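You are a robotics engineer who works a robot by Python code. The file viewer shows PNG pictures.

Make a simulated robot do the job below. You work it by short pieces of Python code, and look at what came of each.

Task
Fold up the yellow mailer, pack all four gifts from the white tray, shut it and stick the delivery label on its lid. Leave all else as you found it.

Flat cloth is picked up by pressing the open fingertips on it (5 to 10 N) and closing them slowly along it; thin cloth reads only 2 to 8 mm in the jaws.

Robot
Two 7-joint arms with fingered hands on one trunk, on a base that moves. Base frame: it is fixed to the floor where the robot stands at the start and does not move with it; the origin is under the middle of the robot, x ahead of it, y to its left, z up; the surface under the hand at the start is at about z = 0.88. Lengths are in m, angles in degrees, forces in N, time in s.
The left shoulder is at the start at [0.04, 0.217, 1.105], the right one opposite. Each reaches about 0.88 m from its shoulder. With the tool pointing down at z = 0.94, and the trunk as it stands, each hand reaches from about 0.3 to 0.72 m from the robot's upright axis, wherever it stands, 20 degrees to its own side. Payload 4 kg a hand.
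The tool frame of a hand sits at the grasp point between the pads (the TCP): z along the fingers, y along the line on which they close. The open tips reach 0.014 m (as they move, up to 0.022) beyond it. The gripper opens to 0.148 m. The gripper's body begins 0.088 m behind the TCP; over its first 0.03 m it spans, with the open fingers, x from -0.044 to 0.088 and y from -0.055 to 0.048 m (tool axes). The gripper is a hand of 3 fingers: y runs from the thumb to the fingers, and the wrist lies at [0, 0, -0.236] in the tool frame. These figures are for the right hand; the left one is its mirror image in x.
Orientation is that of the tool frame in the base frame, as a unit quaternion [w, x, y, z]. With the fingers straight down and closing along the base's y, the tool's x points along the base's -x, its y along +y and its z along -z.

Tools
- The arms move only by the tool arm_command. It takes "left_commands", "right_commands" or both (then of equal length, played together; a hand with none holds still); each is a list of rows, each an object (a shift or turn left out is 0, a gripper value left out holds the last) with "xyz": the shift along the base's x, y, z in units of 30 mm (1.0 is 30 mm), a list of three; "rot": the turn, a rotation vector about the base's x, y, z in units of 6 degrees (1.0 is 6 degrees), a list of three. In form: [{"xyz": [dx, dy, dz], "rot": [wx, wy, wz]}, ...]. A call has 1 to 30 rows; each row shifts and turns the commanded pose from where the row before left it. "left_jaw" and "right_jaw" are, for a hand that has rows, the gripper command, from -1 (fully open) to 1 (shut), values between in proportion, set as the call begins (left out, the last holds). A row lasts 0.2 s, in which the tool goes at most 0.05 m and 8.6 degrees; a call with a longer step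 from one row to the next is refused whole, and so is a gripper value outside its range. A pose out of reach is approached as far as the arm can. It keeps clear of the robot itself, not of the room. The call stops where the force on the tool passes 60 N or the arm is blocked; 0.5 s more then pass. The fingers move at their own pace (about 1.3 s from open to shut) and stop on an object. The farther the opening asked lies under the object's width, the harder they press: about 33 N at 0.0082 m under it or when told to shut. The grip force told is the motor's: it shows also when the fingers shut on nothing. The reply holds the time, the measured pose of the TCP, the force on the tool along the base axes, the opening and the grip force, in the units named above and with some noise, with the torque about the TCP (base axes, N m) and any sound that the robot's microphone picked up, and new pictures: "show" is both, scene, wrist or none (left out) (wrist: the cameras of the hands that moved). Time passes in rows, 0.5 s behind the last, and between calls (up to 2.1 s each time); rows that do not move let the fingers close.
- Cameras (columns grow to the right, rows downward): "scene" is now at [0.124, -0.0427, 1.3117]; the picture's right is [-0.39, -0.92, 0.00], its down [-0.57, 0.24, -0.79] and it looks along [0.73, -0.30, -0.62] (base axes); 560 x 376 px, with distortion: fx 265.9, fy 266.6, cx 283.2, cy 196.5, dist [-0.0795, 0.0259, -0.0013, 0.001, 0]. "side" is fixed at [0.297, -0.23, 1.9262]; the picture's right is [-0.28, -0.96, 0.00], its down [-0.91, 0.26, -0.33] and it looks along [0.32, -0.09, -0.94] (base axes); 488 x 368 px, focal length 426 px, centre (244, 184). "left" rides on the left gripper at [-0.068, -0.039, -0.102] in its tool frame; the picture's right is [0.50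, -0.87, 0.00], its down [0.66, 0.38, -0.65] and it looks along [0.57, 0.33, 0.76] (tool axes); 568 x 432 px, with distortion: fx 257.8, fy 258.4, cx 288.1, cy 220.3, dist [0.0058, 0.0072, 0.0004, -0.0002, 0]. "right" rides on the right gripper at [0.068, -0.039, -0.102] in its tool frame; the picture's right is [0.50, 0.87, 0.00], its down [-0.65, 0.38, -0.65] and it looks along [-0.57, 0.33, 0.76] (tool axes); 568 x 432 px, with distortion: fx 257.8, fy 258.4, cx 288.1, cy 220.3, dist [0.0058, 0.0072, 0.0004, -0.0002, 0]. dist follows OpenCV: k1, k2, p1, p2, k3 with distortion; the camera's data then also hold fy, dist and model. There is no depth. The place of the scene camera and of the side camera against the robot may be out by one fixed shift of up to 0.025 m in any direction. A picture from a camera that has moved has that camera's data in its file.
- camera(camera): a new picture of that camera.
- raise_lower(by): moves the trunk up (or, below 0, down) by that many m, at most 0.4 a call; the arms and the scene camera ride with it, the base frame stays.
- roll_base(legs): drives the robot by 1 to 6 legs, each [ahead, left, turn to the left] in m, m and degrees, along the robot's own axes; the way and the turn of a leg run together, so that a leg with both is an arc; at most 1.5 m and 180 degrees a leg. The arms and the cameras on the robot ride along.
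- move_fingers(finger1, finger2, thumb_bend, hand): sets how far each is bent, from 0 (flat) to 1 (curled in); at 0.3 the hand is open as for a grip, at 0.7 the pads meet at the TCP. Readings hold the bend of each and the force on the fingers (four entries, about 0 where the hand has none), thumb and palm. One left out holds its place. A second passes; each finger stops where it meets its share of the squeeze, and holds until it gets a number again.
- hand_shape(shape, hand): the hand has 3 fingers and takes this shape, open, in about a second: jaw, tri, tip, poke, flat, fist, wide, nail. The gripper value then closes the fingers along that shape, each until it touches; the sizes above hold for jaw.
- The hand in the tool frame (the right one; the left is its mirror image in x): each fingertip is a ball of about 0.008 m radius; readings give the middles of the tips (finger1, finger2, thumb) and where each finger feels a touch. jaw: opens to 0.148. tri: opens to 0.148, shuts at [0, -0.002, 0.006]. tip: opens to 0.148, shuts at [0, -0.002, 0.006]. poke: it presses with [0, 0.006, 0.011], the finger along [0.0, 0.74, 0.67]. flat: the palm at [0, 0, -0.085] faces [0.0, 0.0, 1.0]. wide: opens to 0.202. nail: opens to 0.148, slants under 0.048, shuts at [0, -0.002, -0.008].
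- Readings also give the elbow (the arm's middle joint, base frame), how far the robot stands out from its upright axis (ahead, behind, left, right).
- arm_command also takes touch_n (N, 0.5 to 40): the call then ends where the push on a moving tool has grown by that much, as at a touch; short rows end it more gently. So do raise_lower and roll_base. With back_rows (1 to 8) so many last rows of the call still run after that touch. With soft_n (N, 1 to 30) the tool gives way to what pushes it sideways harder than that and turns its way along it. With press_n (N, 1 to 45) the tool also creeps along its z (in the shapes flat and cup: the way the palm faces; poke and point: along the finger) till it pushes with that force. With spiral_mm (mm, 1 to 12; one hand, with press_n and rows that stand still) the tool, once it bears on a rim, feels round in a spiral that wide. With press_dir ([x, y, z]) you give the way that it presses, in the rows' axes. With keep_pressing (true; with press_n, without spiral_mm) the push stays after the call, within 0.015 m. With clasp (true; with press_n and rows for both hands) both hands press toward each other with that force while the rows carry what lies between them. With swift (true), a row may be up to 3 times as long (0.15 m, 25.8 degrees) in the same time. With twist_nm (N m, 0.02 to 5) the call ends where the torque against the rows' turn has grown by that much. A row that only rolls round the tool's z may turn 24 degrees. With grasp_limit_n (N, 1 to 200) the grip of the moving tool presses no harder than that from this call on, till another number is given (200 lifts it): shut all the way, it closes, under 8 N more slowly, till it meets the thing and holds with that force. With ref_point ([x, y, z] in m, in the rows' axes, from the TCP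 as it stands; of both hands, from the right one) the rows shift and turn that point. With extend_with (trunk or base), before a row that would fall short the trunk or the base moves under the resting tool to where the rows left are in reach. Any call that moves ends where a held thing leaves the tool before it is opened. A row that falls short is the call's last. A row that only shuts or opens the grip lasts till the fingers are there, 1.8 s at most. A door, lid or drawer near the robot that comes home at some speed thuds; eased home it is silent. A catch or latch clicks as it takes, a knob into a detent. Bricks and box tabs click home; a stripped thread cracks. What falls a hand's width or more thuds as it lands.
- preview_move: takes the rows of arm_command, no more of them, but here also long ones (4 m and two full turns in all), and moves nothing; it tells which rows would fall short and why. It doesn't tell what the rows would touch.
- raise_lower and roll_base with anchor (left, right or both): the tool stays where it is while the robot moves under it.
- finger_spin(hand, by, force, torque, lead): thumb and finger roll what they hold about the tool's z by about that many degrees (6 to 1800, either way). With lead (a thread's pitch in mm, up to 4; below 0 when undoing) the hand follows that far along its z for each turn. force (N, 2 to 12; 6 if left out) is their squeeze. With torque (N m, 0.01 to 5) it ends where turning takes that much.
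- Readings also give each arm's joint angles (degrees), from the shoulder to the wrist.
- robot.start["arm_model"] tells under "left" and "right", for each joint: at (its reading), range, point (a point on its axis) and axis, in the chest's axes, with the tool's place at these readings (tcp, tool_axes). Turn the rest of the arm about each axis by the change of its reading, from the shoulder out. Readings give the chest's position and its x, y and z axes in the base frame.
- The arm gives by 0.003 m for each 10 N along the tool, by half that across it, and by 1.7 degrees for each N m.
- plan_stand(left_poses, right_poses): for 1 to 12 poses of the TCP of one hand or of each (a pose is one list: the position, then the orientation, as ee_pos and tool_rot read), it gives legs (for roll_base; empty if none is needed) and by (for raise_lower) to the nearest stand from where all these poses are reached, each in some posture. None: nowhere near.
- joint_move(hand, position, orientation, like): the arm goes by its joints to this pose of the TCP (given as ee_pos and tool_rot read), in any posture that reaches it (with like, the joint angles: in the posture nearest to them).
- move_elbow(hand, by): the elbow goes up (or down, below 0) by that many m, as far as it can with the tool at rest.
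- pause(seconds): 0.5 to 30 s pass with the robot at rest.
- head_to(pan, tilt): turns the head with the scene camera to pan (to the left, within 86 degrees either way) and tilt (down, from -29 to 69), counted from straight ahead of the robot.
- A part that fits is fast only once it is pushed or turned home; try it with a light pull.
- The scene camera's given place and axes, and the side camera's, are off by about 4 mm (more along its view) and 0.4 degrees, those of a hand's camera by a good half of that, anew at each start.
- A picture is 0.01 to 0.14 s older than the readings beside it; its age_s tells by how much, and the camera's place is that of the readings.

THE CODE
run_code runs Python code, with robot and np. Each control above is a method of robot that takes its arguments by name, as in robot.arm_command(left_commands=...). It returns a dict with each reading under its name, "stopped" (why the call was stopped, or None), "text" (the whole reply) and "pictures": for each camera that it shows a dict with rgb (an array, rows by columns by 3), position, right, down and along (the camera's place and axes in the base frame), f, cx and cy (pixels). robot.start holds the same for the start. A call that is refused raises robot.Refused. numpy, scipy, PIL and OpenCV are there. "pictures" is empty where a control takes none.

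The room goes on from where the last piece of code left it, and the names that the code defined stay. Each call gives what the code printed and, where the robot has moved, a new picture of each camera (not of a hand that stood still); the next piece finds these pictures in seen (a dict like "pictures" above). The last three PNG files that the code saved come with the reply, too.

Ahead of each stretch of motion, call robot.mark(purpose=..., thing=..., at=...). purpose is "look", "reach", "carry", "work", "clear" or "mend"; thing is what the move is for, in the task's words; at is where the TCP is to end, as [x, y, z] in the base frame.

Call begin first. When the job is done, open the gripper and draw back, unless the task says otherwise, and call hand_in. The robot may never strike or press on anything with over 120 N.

Request:
begin()

```text
The code runs in /workdir/runs/start0.
clock: 0.0
left_ee_pos: [0.4423, 0.1004, 1.1336]
left_tool_rot: [-0.001, -0.001, 1.0, 0.0]
left_ft_force: [0.8, 0.0, -0.7]
left_wrist_torque: [0.03, -0.01, 0.04]
left_opening: 0.1478
left_grasp_force: 0.1
left_shape: jaw
left_bend: [0.3, 0.3, 0.3]
left_finger forces: [0.1, 0.1, 0.0, 0.0, 0.1, 0.1]
left_fingertips: [[-0.0711, 0.0409, 0.0055], [0.0708, 0.0407, 0.0054], [0.0005, -0.0821, 0.0061]]
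left_joint angles: [125.1, 25.4, -91.8, 92.7, -102.1, 126.3, -64.5]
left_elbow: [0.3205, 0.3498, 1.3048]
right_ee_pos: [0.3531, -0.2815, 1.0941]
right_tool_rot: [-0.001, 0.0, 1.0, 0.001]
right_ft_force: [-0.3, 0.5, 0.1]
right_wrist_torque: [-0.01, -0.01, 0.01]
right_opening: 0.1479
right_grasp_force: 0.1
right_shape: jaw
right_bend: [0.3, 0.3, 0.3]
right_finger forces: [0.0, 0.0, 0.0, 0.0, 0.0, 0.1]
right_fingertips: [[0.0703, 0.0408, 0.0054], [-0.0714, 0.0413, 0.0059], [0.0002, -0.0818, 0.0059]]
right_joint angles: [117.6, 57.0, -78.4, 118.1, -117.2, 146.2, 100.2]
right_elbow: [0.2329, -0.5066, 1.2107]
trunk travel left (down, up): [-0.275, 0.231]
robot x, y, heading: [0.0026, -0.0003, -0.1]
stands out: [0.536, 0.276, 0.409, 0.578]
chest position: [0.0038, -0.0011, 1.106]
chest axes: [[1.0, 0.0, -0.004], [0.0, 1.0, 0.0009], [0.004, -0.0009, 1.0]]
head pan, tilt: [-22.8, 37.9]
at 0 s; pictures: scene, right, left, side
```

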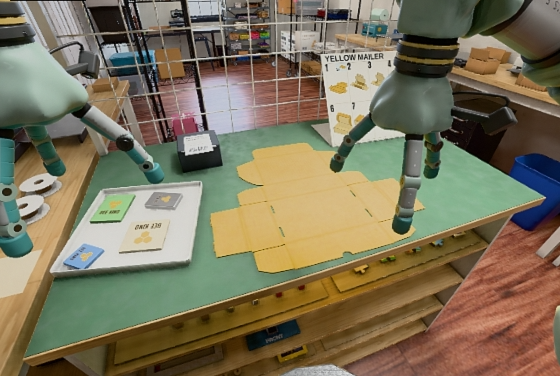

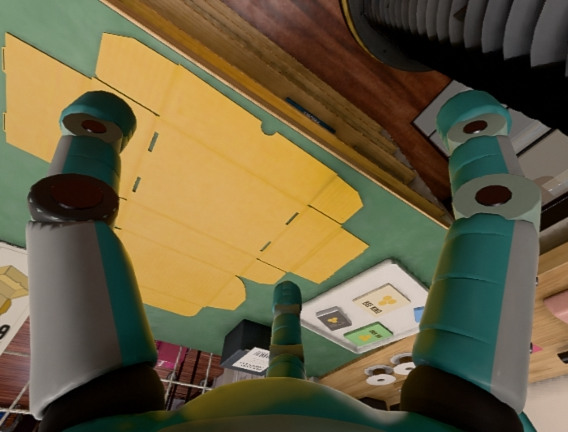

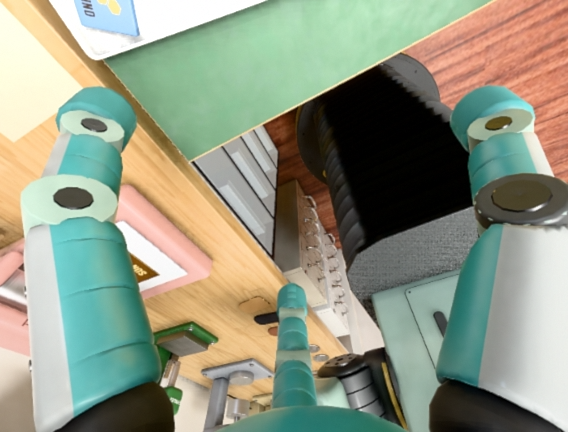

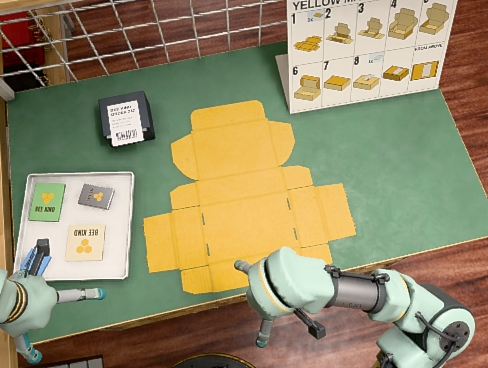

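```python
import os, json
from PIL import Image
print(os.getcwd(), os.listdir('.'))
print(robot.start.keys())
for k,p in robot.start['pictures'].items():
    print(k, {a:(b if a!='rgb' else b.shape) for a,b in p.items()})
print(json.dumps(robot.start['arm_model'],default=str))
print([m for m in dir(robot) if not m.startswith('_')])
def save(rgb,name,box=None,s=3):
    im=Image.fromarray(np.asarray(rgb).astype(np.uint8))
    if box: im=im.crop(box)
    im=im.resize((int(im.width*s),int(im.height*s)),Image.LANCZOS); im.save(name)
P=robot.start['pictures']
save(P['side']['rgb'],'a.png',(275,0,470,120),7)
save(P['side']['rgb'],'b.png',None,3)
save(P['scene']['rgb'],'c.png',None,3)
```

```text
/workdir/runs/start0 ['now.json', '.link', '.new', '.mark', '.shown', 'printed.txt', 'pics']
dict_keys(['stopped', 'text', 'clock', 'left_ee_pos', 'left_tool_rot', 'left_ft_force', 'left_wrist_torque', 'left_opening', 'left_grasp_force', 'left_shape', 'left_bend', 'left_finger forces', 'left_fingertips', 'left_joint angles', 'left_elbow', 'right_ee_pos', 'right_tool_rot', 'right_ft_force', 'right_wrist_torque', 'right_opening', 'right_grasp_force', 'right_shape', 'right_bend', 'right_finger forces', 'right_fingertips', 'right_joint angles', 'right_elbow', 'trunk travel left (down, up)', 'robot x, y, heading', 'stands out', 'chest position', 'chest axes', 'head pan, tilt', 'pictures', 'arm_model'])
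scene {'position': array([ 0.124 , -0.0427,  1.3117]), 'right': array([-3.871e-01, -9.220e-01,  7.000e-04]), 'down': array([-0.569 ,  0.2383, -0.787 ]), 'along': array([ 0.7255, -0.305 , -0.6169]), 'f': 265.9, 'cx': 283.2, 'cy': 196.5, 'fy': 266.6, 'dist': array([-0.0795,  0.0259, -0.0013,  0.001 ,  0.    ]), 'model': 'radial', 'age_s': 0.021, 'rgb': (376, 560, 3)}
right {'position': array([ 0.2873, -0.3223,  1.1957]), 'right': array([-0.5006,  0.8657,  0.001 ]), 'down': array([0.6559, 0.3785, 0.653 ]), 'along': array([ 0.5649,  0.3275, -0.7573]), 'f': 257.8, 'cx': 288.1, 'cy': 220.3, 'fy': 258.4, 'dist': array([ 0.0058,  0.0072,  0.0004, -0.0002,  0.    ]), 'model': 'radial', 'age_s': 0.039, 'rgb': (432, 568, 3)}
left {'position': array([0.5102, 0.0603, 1.2353]), 'right': array([-0.5005, -0.8657,  0.0028]), 'down': array([-0.6539,  0.3801,  0.6542]), 'along': array([-0.5675,  0.3256, -0.7563]), 'f': 257.8, 'cx': 288.1, 'cy': 220.3, 'fy': 258.4, 'dist': array([ 0.0058,  0.0072,  0.0004, -0.0002,  0.    ]), 'model': 'radial', 'age_s': 0.019, 'rgb': (432, 568, 3)}
side {'position': array([ 0.297 , -0.23  ,  1.9262]), 'right': array([-0.2795, -0.9601,  0.    ]), 'down': array([-0.907 ,  0.264 , -0.3282]), 'along': array([ 0.3151, -0.0917, -0.9446]), 'f': 425.7, 'cx': 244.0, 'cy': 184.0, 'age_s': 0.097, 'rgb': (368, 488, 3)}
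{"left": {"at": [125.14, 25.37, -91.79, 92.71, -102.07, 126.33, -64.49], "range": [[-66.0, 170.0], [-23.0, 147.0], [-147.0, 147.0], [2.0, 144.0], [-164.0, 164.0], [-164.0, 164.0], [-172.0, 172.0]], "point": [[0.0356, 0.1474, 0.0008], [0.0356, 0.2176, 0.0008], [0.1163, 0.2646, 0.058], [0.3157, 0.3471, 0.1984], [0.3679, 0.2767, 0.232], [0.4305, 0.1025, 0.2695], [0.4309, 0.1024, 0.2145]], "axis": [[0.0, -1.0, 0.0009], [-0.5789, 0.0008, 0.8154], [-0.7368, -0.4289, -0.5227], [0.5677, 0.0274, -0.8228], [-0.3319, 0.9222, -0.1983], [0.3691, 0.7829, 0.5009], [-0.0066, 0.0022, 1.0]], "slides": [false, false, false, false, false, false, false], "tcp": [0.4321, 0.102, 0.0338], "tool_axes": [[-1.0, -0.0006, -0.0066], [-0.0005, 1.0, -0.0022], [0.0066, -0.0022, -1.0]]}, "right": {"at": [117.64, 56.98, -78.37, 118.12, -117.22, 146.22, 100.23], "range": [[-66.0, 170.0], [-23.0, 147.0], [-147.0, 147.0], [2.0, 144.0], [-164.0, 164.0], [-164.0, 164.0], [-172.0, 172.0]], "point": [[0.0356, -0.1454, 0.0011], [0.0356, -0.2155, 0.0012], [0.0884, -0.3074, 0.0292], [0.2305, -0.5056, 0.1114], [0.2816, -0.4433, 0.1594], [0.3439, -0.2797, 0.2302], [0.3443, -0.2797, 0.1752]], "axis": [[0.0, -1.0, 0.0009], [0.4674, -0.0008, -0.884], [0.4817, -0.8383, 0.2555], [-0.6073, -0.1091, 0.7869], [0.3302, 0.8663, 0.3749], [-0.1507, 0.8519, -0.5015], [0.0067, -0.0004, -1.0]], "slides": [false, false, false, false, false, false, false], "tcp": [0.3455, -0.2798, -0.0054], "tool_axes": [[-1.0, -0.0002, -0.0067], [-0.0002, 1.0, -0.0004], [0.0067, -0.0004, -1.0]]}}
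['Refused', 'start']
at 0 s; pictures: a.png, b.png, c.png
```

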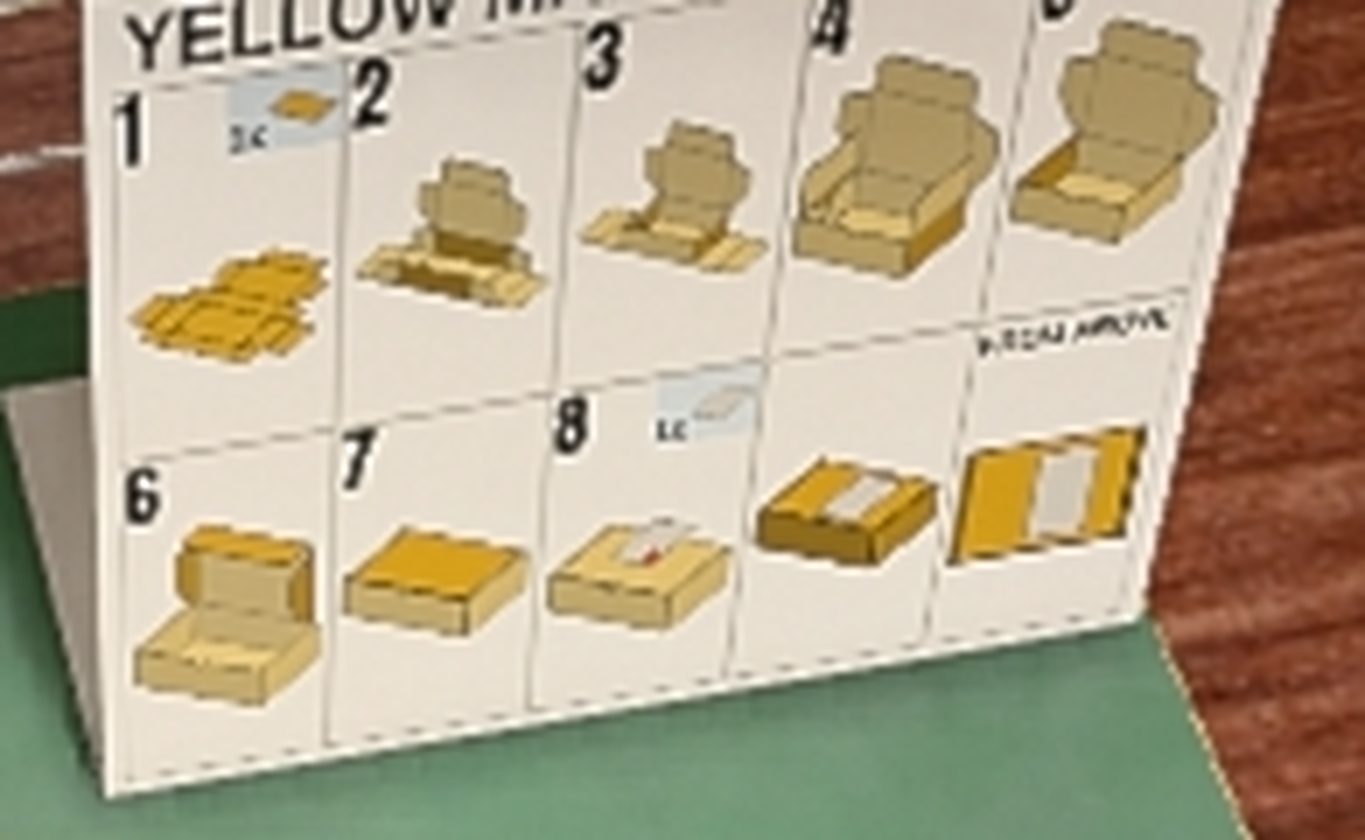

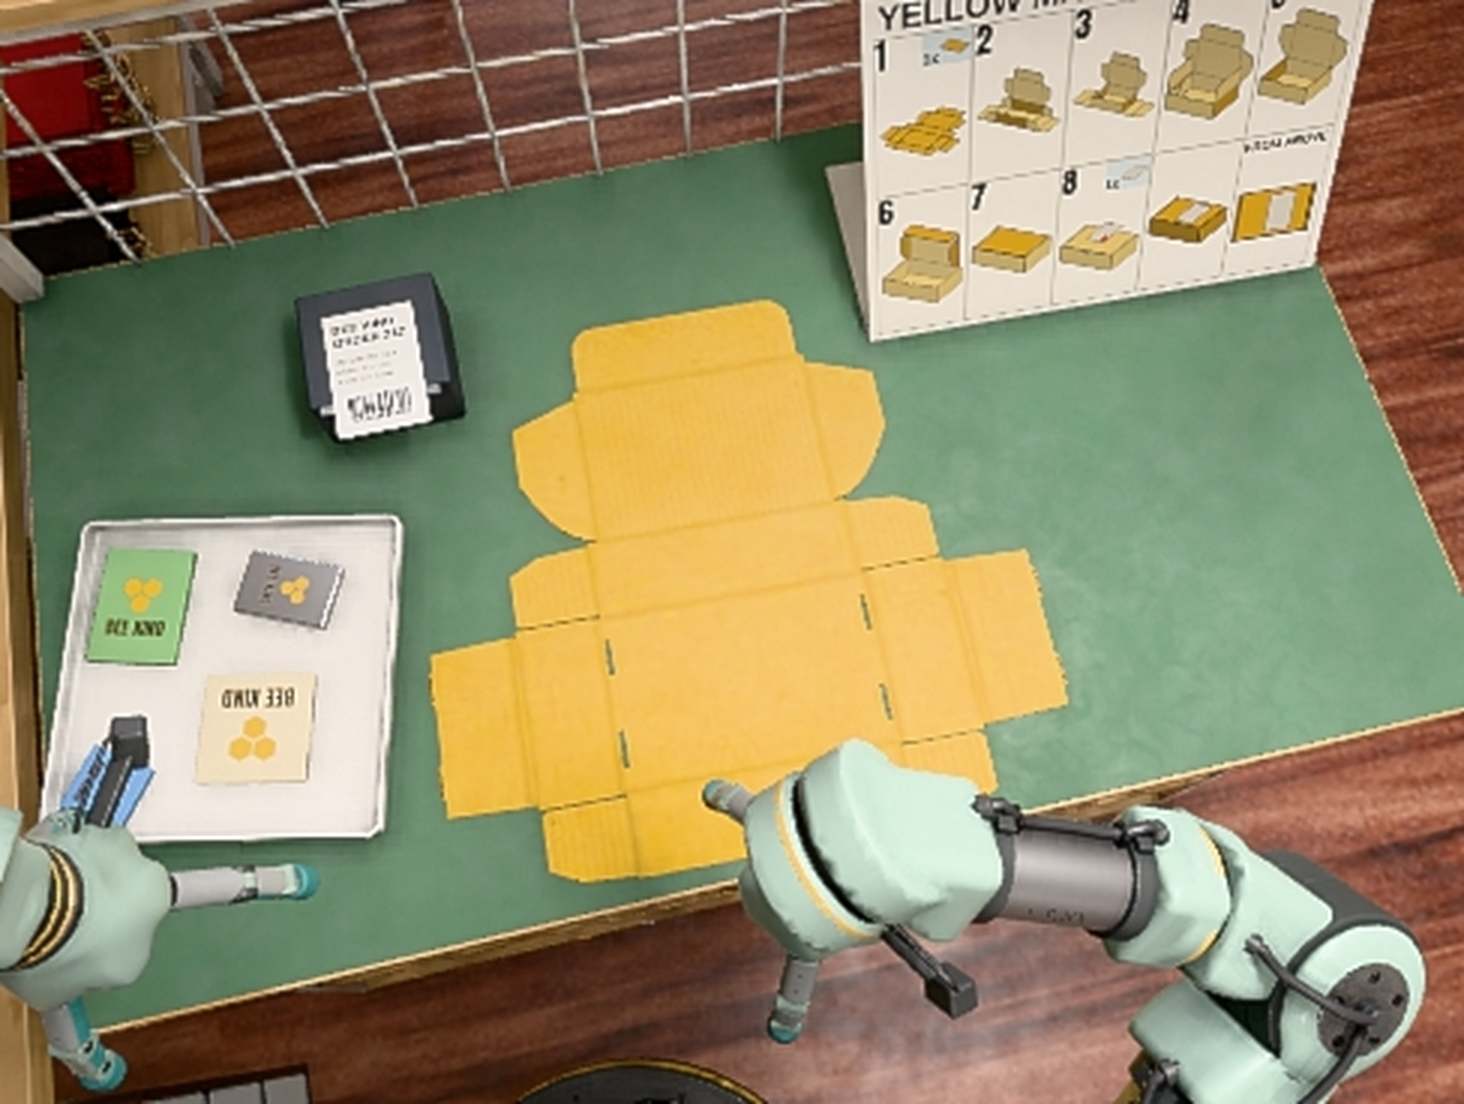

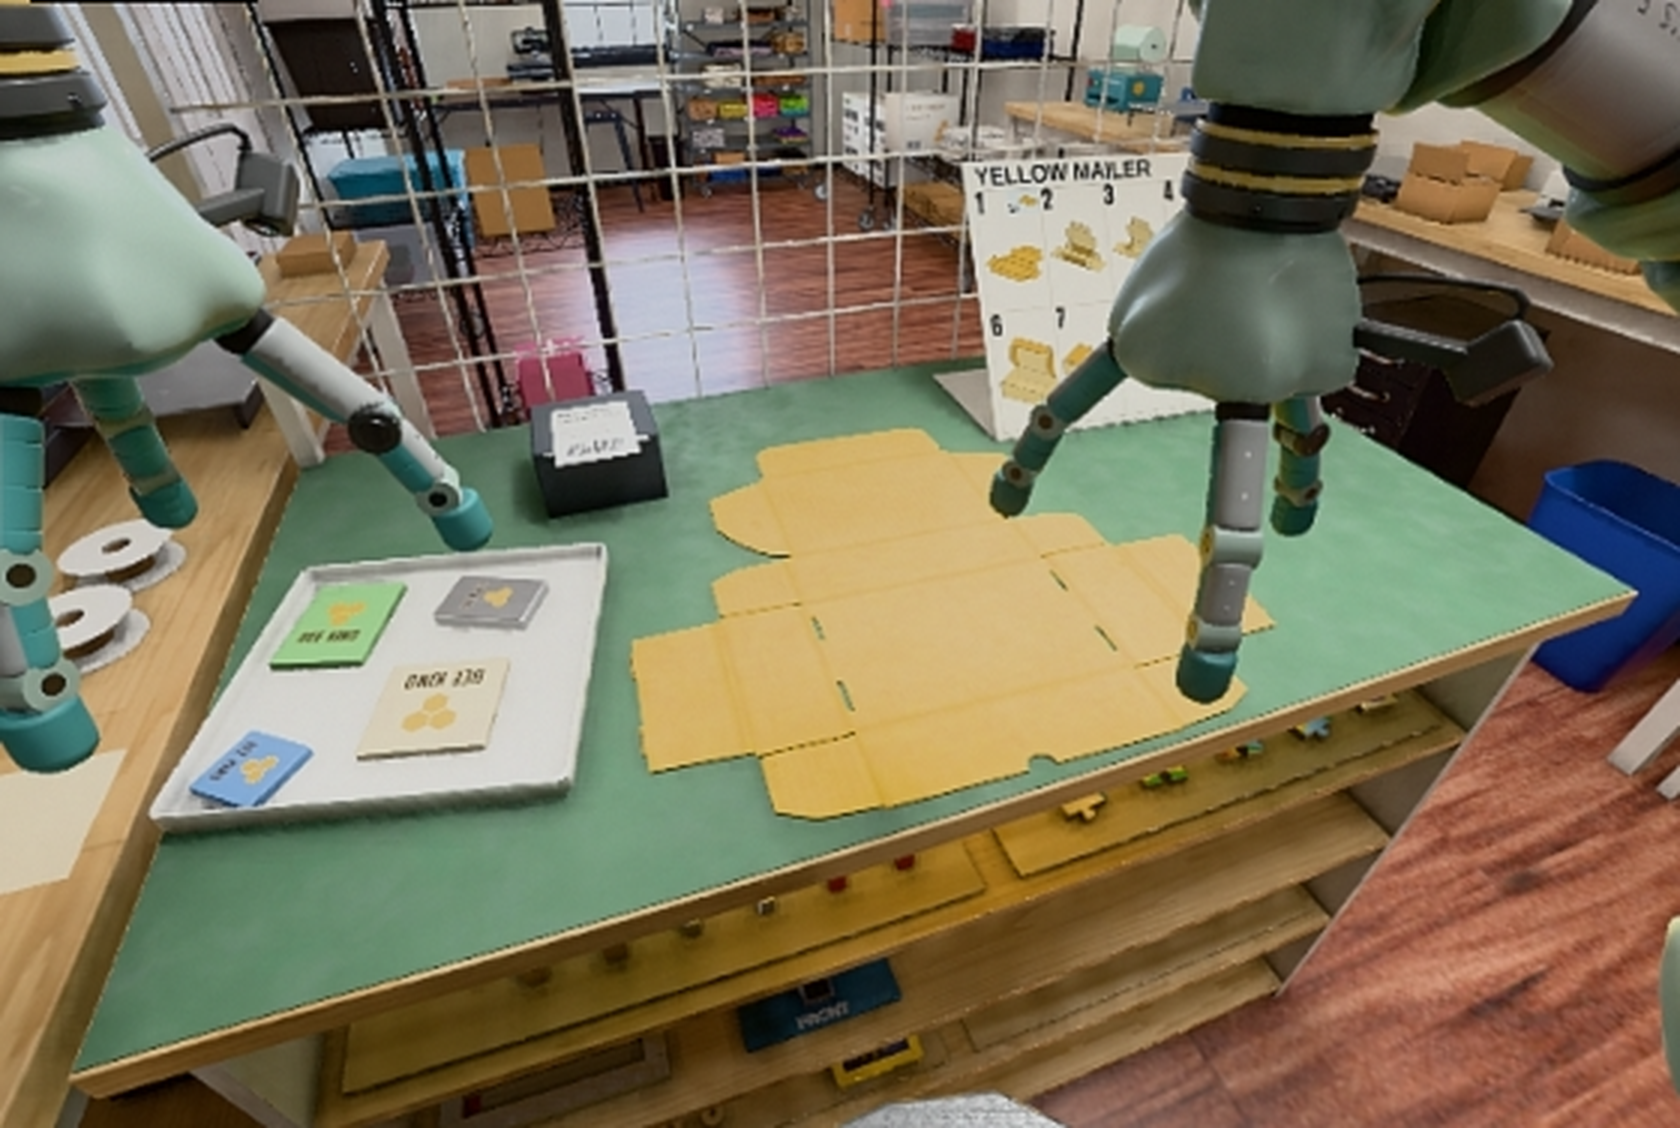

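```python
import cv2
from scipy.spatial.transform import Rotation as R
np.set_printoptions(precision=4,suppress=True,linewidth=160)
def cam_avg(name,n=6):
    ims=[];p=None
    for i in range(n):
        r=robot.camera(camera=name); p=r['pictures'][name]; ims.append(p['rgb'].astype(float))
    p=dict(p); p['rgb']=np.mean(ims,0); return p
def KD(p):
    K=np.array([[p['f'],0,p['cx']],[0,p.get('fy',p['f']),p['cy']],[0,0,1.]]); D=np.array(p.get('dist',np.zeros(5)),float); return K,D
def Rm(p): return np.array([p['right'],p['down'],p['along']],float)
def proj(p,X):
    X=np.asarray(X,float).reshape(-1,3); c=(X-p['position'])@Rm(p).T
    K,D=KD(p); x=c[:,0]/c[:,2]; y=c[:,1]/c[:,2]; r2=x*x+y*y
    k=1+D[0]*r2+D[1]*r2**2+D[4]*r2**3
    xd=x*k+2*D[2]*x*y+D[3]*(r2+2*x*x); yd=y*k+D[2]*(r2+2*y*y)+2*D[3]*x*y
    o=np.stack([K[0,0]*xd+K[0,2],K[1,1]*yd+K[1,2]],1); o[c[:,2]<=0.005]=-1e4
    return o
def ray(p,uv):
    K,D=KD(p); uv=np.asarray(uv,float).reshape(-1,1,2)
    n=cv2.undistortPointsIter(uv,K,D,None,None,(3,50,1e-9)).reshape(-1,2)
    d=np.c_[n,np.ones(len(n))]@Rm(p); return d/np.linalg.norm(d,axis=1,keepdims=True)
def onz(p,uv,z):
    d=ray(p,uv); t=(z-p['position'][2])/d[:,2]; return p['position']+d*t[:,None]
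def tri(*pu):
    A=np.zeros((3,3));b=np.zeros(3);L=[]
    for p,uv in pu:
        d=ray(p,uv)[0]; M=np.eye(3)-np.outer(d,d); A+=M; b+=M@p['position']; L.append((M,p['position']))
    X=np.linalg.solve(A,b); return X,[float(np.linalg.norm(M@(X-o))) for M,o in L]
S0=cam_avg('side',10); C0=cam_avg('scene',10); R0=cam_avg('right',6); L0=cam_avg('left',4)
print(robot.camera(camera='side')['text'])
print(os.listdir('pics'))
save(S0['rgb'].clip(0,255),'a.png',(285,0,460,115),9)
save(S0['rgb'].clip(0,255),'b.png',(130,90,370,305),6)
save(R0['rgb'].clip(0,255),'c.png',None,3)
```

```text
taken
['001_scene.png', '015_scene.json', '020_scene.png', '001_right.png', '002_side.png', '011_side.png', '010_side.png', '019_scene.json', '009_side.png', '000_scene.png', '002_side.json', '013_scene.png', '003_side.png', '017_scene.json', '005_side.png', '000_left.json', '014_scene.json', '028_left.png', '001_right.json', '000_left.png', '032_side.png', '022_right.png', '004_side.json', '030_left.png', '028_left.json', '008_side.json', '020_scene.json', '021_scene.png', '000_scene.json', '021_scene.json', '029_left.png', '023_right.png', '004_side.png', '005_side.json', '006_side.json', '001_side.png', '001_side.json', '003_side.json', '016_scene.png', '013_scene.json', '010_side.json', '016_scene.json', '014_scene.png', '026_right.json', '031_left.json', '000_right.png', '009_side.json', '017_scene.png', '006_side.png', '015_scene.png', '001_left.png', '007_side.json', '024_right.png', '007_side.png', '029_left.json', '001_left.json', '026_right.png', '018_scene.json', '018_scene.png', '032_side.json', '025_right.json', '030_left.json', '023_right.json', '031_left.png', '011_side.json', '012_scene.png', '000_side.json', '008_side.png', '027_right.json', '024_right.json', '027_right.png', '022_right.json',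 '001_scene.json', '025_right.png', '000_right.json', '000_side.png', '019_scene.png', '012_scene.json']
at 0 s; pictures: a.png, b.png, c.png
```

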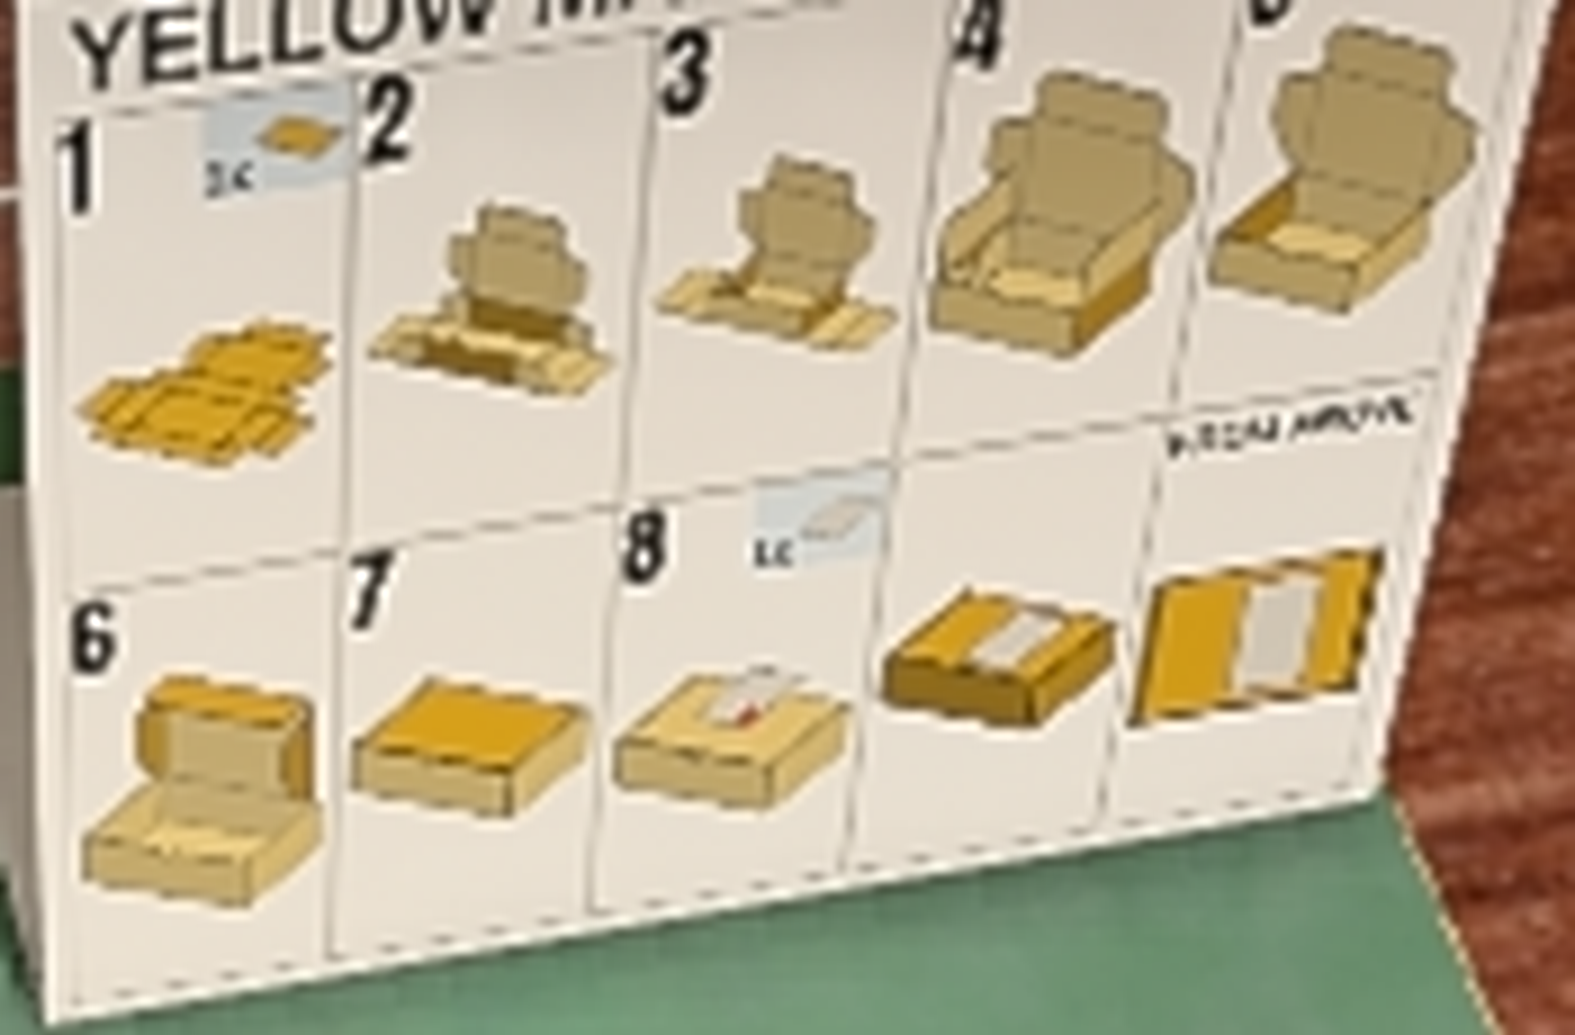

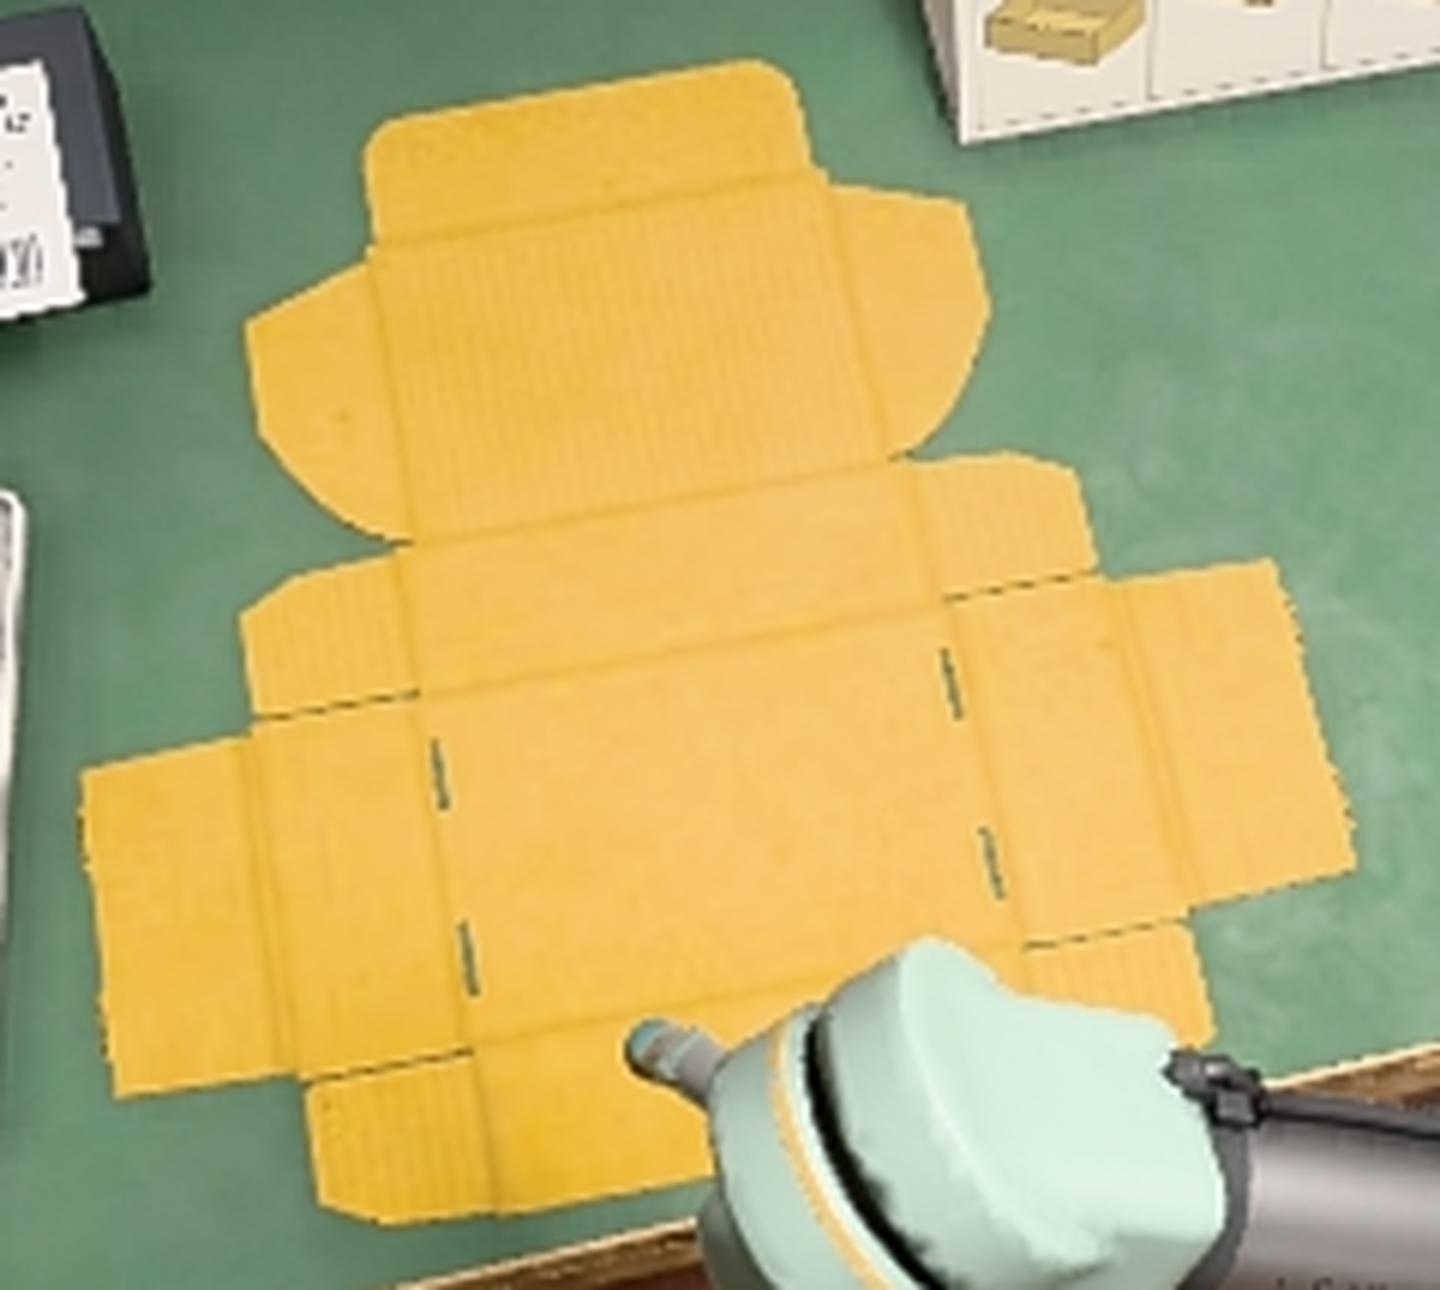

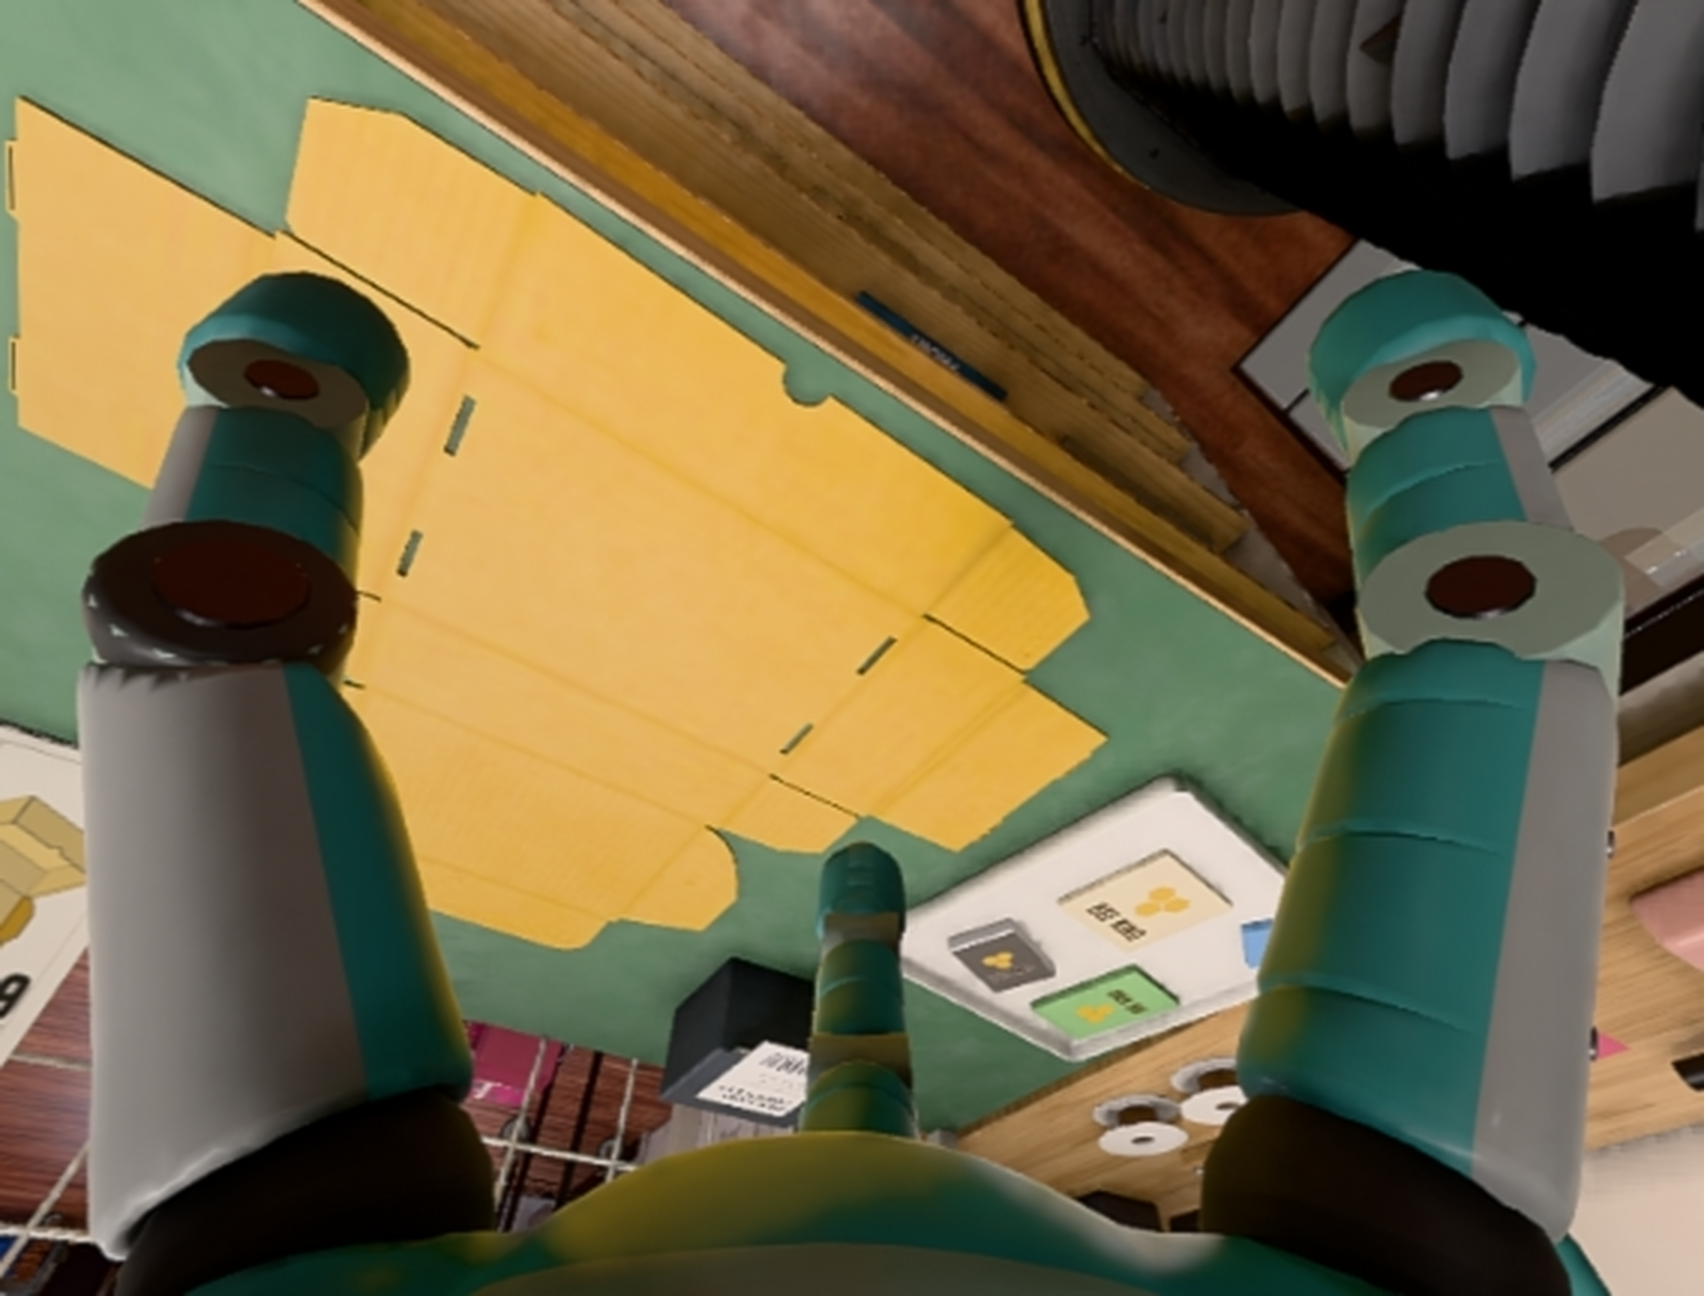

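```python
def u(x,y,s,o=(0,0)): return np.array([o[0]+x/s-0.5,o[1]+y/s-0.5])
so=(130,90)
pts={ # side, scene, right
'slotFL':(u(470,958,6,so),u(846,696,3),u(877,655,3)),
'slotBL':(u(441,774,6,so),u(818,628,3),u(796,738,3)),
'slotFR':(u(993,862,6,so),u(1105,638,3),u(459,426,3)),
'slotBR':(u(952,683,6,so),u(1060,580,3),u(409,553,3)),
'innerLF':(u(116,1099,6,so),u(651,772,3),u(1108,738,3)),
'innerLB':(u(80,773,6,so),u(632,640,3),u(957,851,3)),
'cutFL':(u(474,1050,6,so),u(856,734,3),u(924,616,3)),
'cutBL':(u(420,692,6,so),u(803,604,3),u(771,776,3)),
'dustL':(u(245,326,6,so),u(709,498,3),u(700,931,3)),
}
for k,(a,b,c) in pts.items():
    print(k,tri((S0,a),(C0,b))[0],tri((R0,c),(C0,b))[0],tri((R0,c),(S0,a))[0], onz(R0,c,0.88)[0],onz(S0,a,0.88)[0],onz(C0,b,0.88)[0])
```

```text
slotFL [ 0.5049 -0.1987  0.8917] [ 0.4961 -0.1944  0.9037] [ 0.5004 -0.1962  0.9039] [ 0.5153 -0.1832  0.88  ] [ 0.5073 -0.1982  0.88  ] [ 0.5154 -0.2031  0.88  ]
slotBL [ 0.5826 -0.2065  0.8928] [ 0.5701 -0.2021  0.9044] [ 0.5791 -0.2029  0.898 ] [ 0.594 -0.192  0.88 ] [ 0.5862 -0.2061  0.88  ] [ 0.5966 -0.2116  0.88  ]
slotFR [ 0.4838 -0.4153  0.8906] [ 0.4673 -0.3935  0.9155] [ 0.4834 -0.4064  0.8963] [ 0.4945 -0.402   0.88  ] [ 0.4853 -0.4177  0.88  ] [ 0.4934 -0.4244  0.88  ]
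slotBR [ 0.5606 -0.4233  0.8929] [ 0.5331 -0.3983  0.9212] [ 0.5619 -0.415   0.8915] [ 0.5723 -0.4098  0.88  ] [ 0.564  -0.4255  0.88  ] [ 0.5739 -0.4352  0.88  ]
innerLF [ 0.489 -0.05   0.893] [ 0.4873 -0.0511  0.8977] [ 0.4889 -0.0499  0.8988] [ 0.5023 -0.033   0.88  ] [ 0.4919 -0.0462  0.88  ] [ 0.4996 -0.0518  0.88  ]
innerLB [ 0.6242 -0.0636  0.8946] [ 0.6164 -0.0645  0.9001] [ 0.6233 -0.0611  0.8947] [ 0.6383 -0.0472  0.88  ] [ 0.6292 -0.06    0.88  ] [ 0.6411 -0.0655  0.88  ]
cutFL [ 0.4684 -0.1909  0.8916] [ 0.4635 -0.1874  0.9022] [ 0.4645 -0.1901  0.9086] [ 0.4808 -0.1756  0.88  ] [ 0.4704 -0.1902  0.88  ] [ 0.4777 -0.1953  0.88  ]
cutBL [ 0.6206 -0.2071  0.8891] [ 0.6026 -0.2013  0.9055] [ 0.6154 -0.2022  0.8979] [ 0.6319 -0.1902  0.88  ] [ 0.6236 -0.2065  0.88  ] [ 0.631 -0.211  0.88 ]
dustL [ 0.8021 -0.1746  0.8982] [ 0.7847 -0.1717  0.9051] [ 0.8036 -0.1699  0.8918] [ 0.8211 -0.1601  0.88  ] [ 0.8112 -0.1733  0.88  ] [ 0.8318 -0.1807  0.88  ]
at 0 s; pictures: none, as the robot has not moved
```

```python
from PIL import ImageDraw
def ortho(p,z,x0,x1,y0,y1,res=0.0005,T=None,grid=0.05):
    # picture up = +x, picture left = +y ; T: (origin xy, yaw) local frame
    xs=np.arange(x1,x0,-res); ys=np.arange(y1,y0,-res)
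    X,Y=np.meshgrid(xs,ys,indexing='ij'); Q=np.stack([X.ravel(),Y.ravel()],1)
    if T is not None:
        c,s=np.cos(T[2]),np.sin(T[2]); Q=Q@np.array([[c,s],[-s,c]])+np.array(T[:2])
    uv=proj(p,np.c_[Q,np.full(len(Q),z)]).reshape(len(xs),len(ys),2).astype(np.float32)
    im=cv2.remap(np.asarray(p['rgb'],np.float32),uv[...,0],uv[...,1],cv2.INTER_CUBIC).clip(0,255).astype(np.uint8)
    im=Image.fromarray(im); d=ImageDraw.Draw(im)
    if grid:
        for gx in np.arange(np.ceil(x0/grid)*grid,x1,grid):
            r=(x1-gx)/res; d.line([(0,r),(12,r)],fill=(255,0,0)); d.text((14,r-5),'%.2f'%gx,fill=(255,0,0))
            for gy in np.arange(np.ceil(y0/grid)*grid,y1,grid):
                c=(y1-gy)/res; d.line([(c-3,r),(c+3,r)],fill=(255,0,0)); d.line([(c,r-3),(c,r+3)],fill=(255,0,0))
        for gy in np.arange(np.ceil(y0/grid)*grid,y1,grid):
            c=(y1-gy)/res; d.text((c-12,2),'%.2f'%gy,fill=(255,0,0))
    return im
ortho(S0,0.892,0.25,1.1,-0.9,0.35,0.0008).save('a.png')
c4=[onz(S0,pts[k][0],0.892)[0] for k in ['slotFL','slotBL','slotFR','slotBR']]
cen=np.mean(c4,0); dy=(c4[0]+c4[1]-c4[2]-c4[3])/2; yaw=np.arctan2(-dy[0],dy[1]); print(cen,np.degrees(yaw),np.linalg.norm(dy))
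ortho(S0,0.892,-0.16,0.37,-0.28,0.28,0.0004,(cen[0],cen[1],yaw),0.02).save('b.png')
c4=[onz(R0,pts[k][2],0.892)[0] for k in ['slotFL','slotBL','slotFR','slotBR']]
cen2=np.mean(c4,0); dy=(c4[0]+c4[1]-c4[2]-c4[3])/2; yaw2=np.arctan2(-dy[0],dy[1]); print(cen2,np.degrees(yaw2),np.linalg.norm(dy))
ortho(R0,0.892,-0.2,0.2,-0.28,0.28,0.0004,(cen2[0],cen2[1],yaw2),0.02).save('c.png')
```

```text
[ 0.533  -0.3109  0.892 ] -5.7521182854673 0.21803132025961278
[ 0.5343 -0.2977  0.892 ] -5.555816281997937 0.21097476226486112
at 0 s; pictures: a.png, b.png, c.png
```

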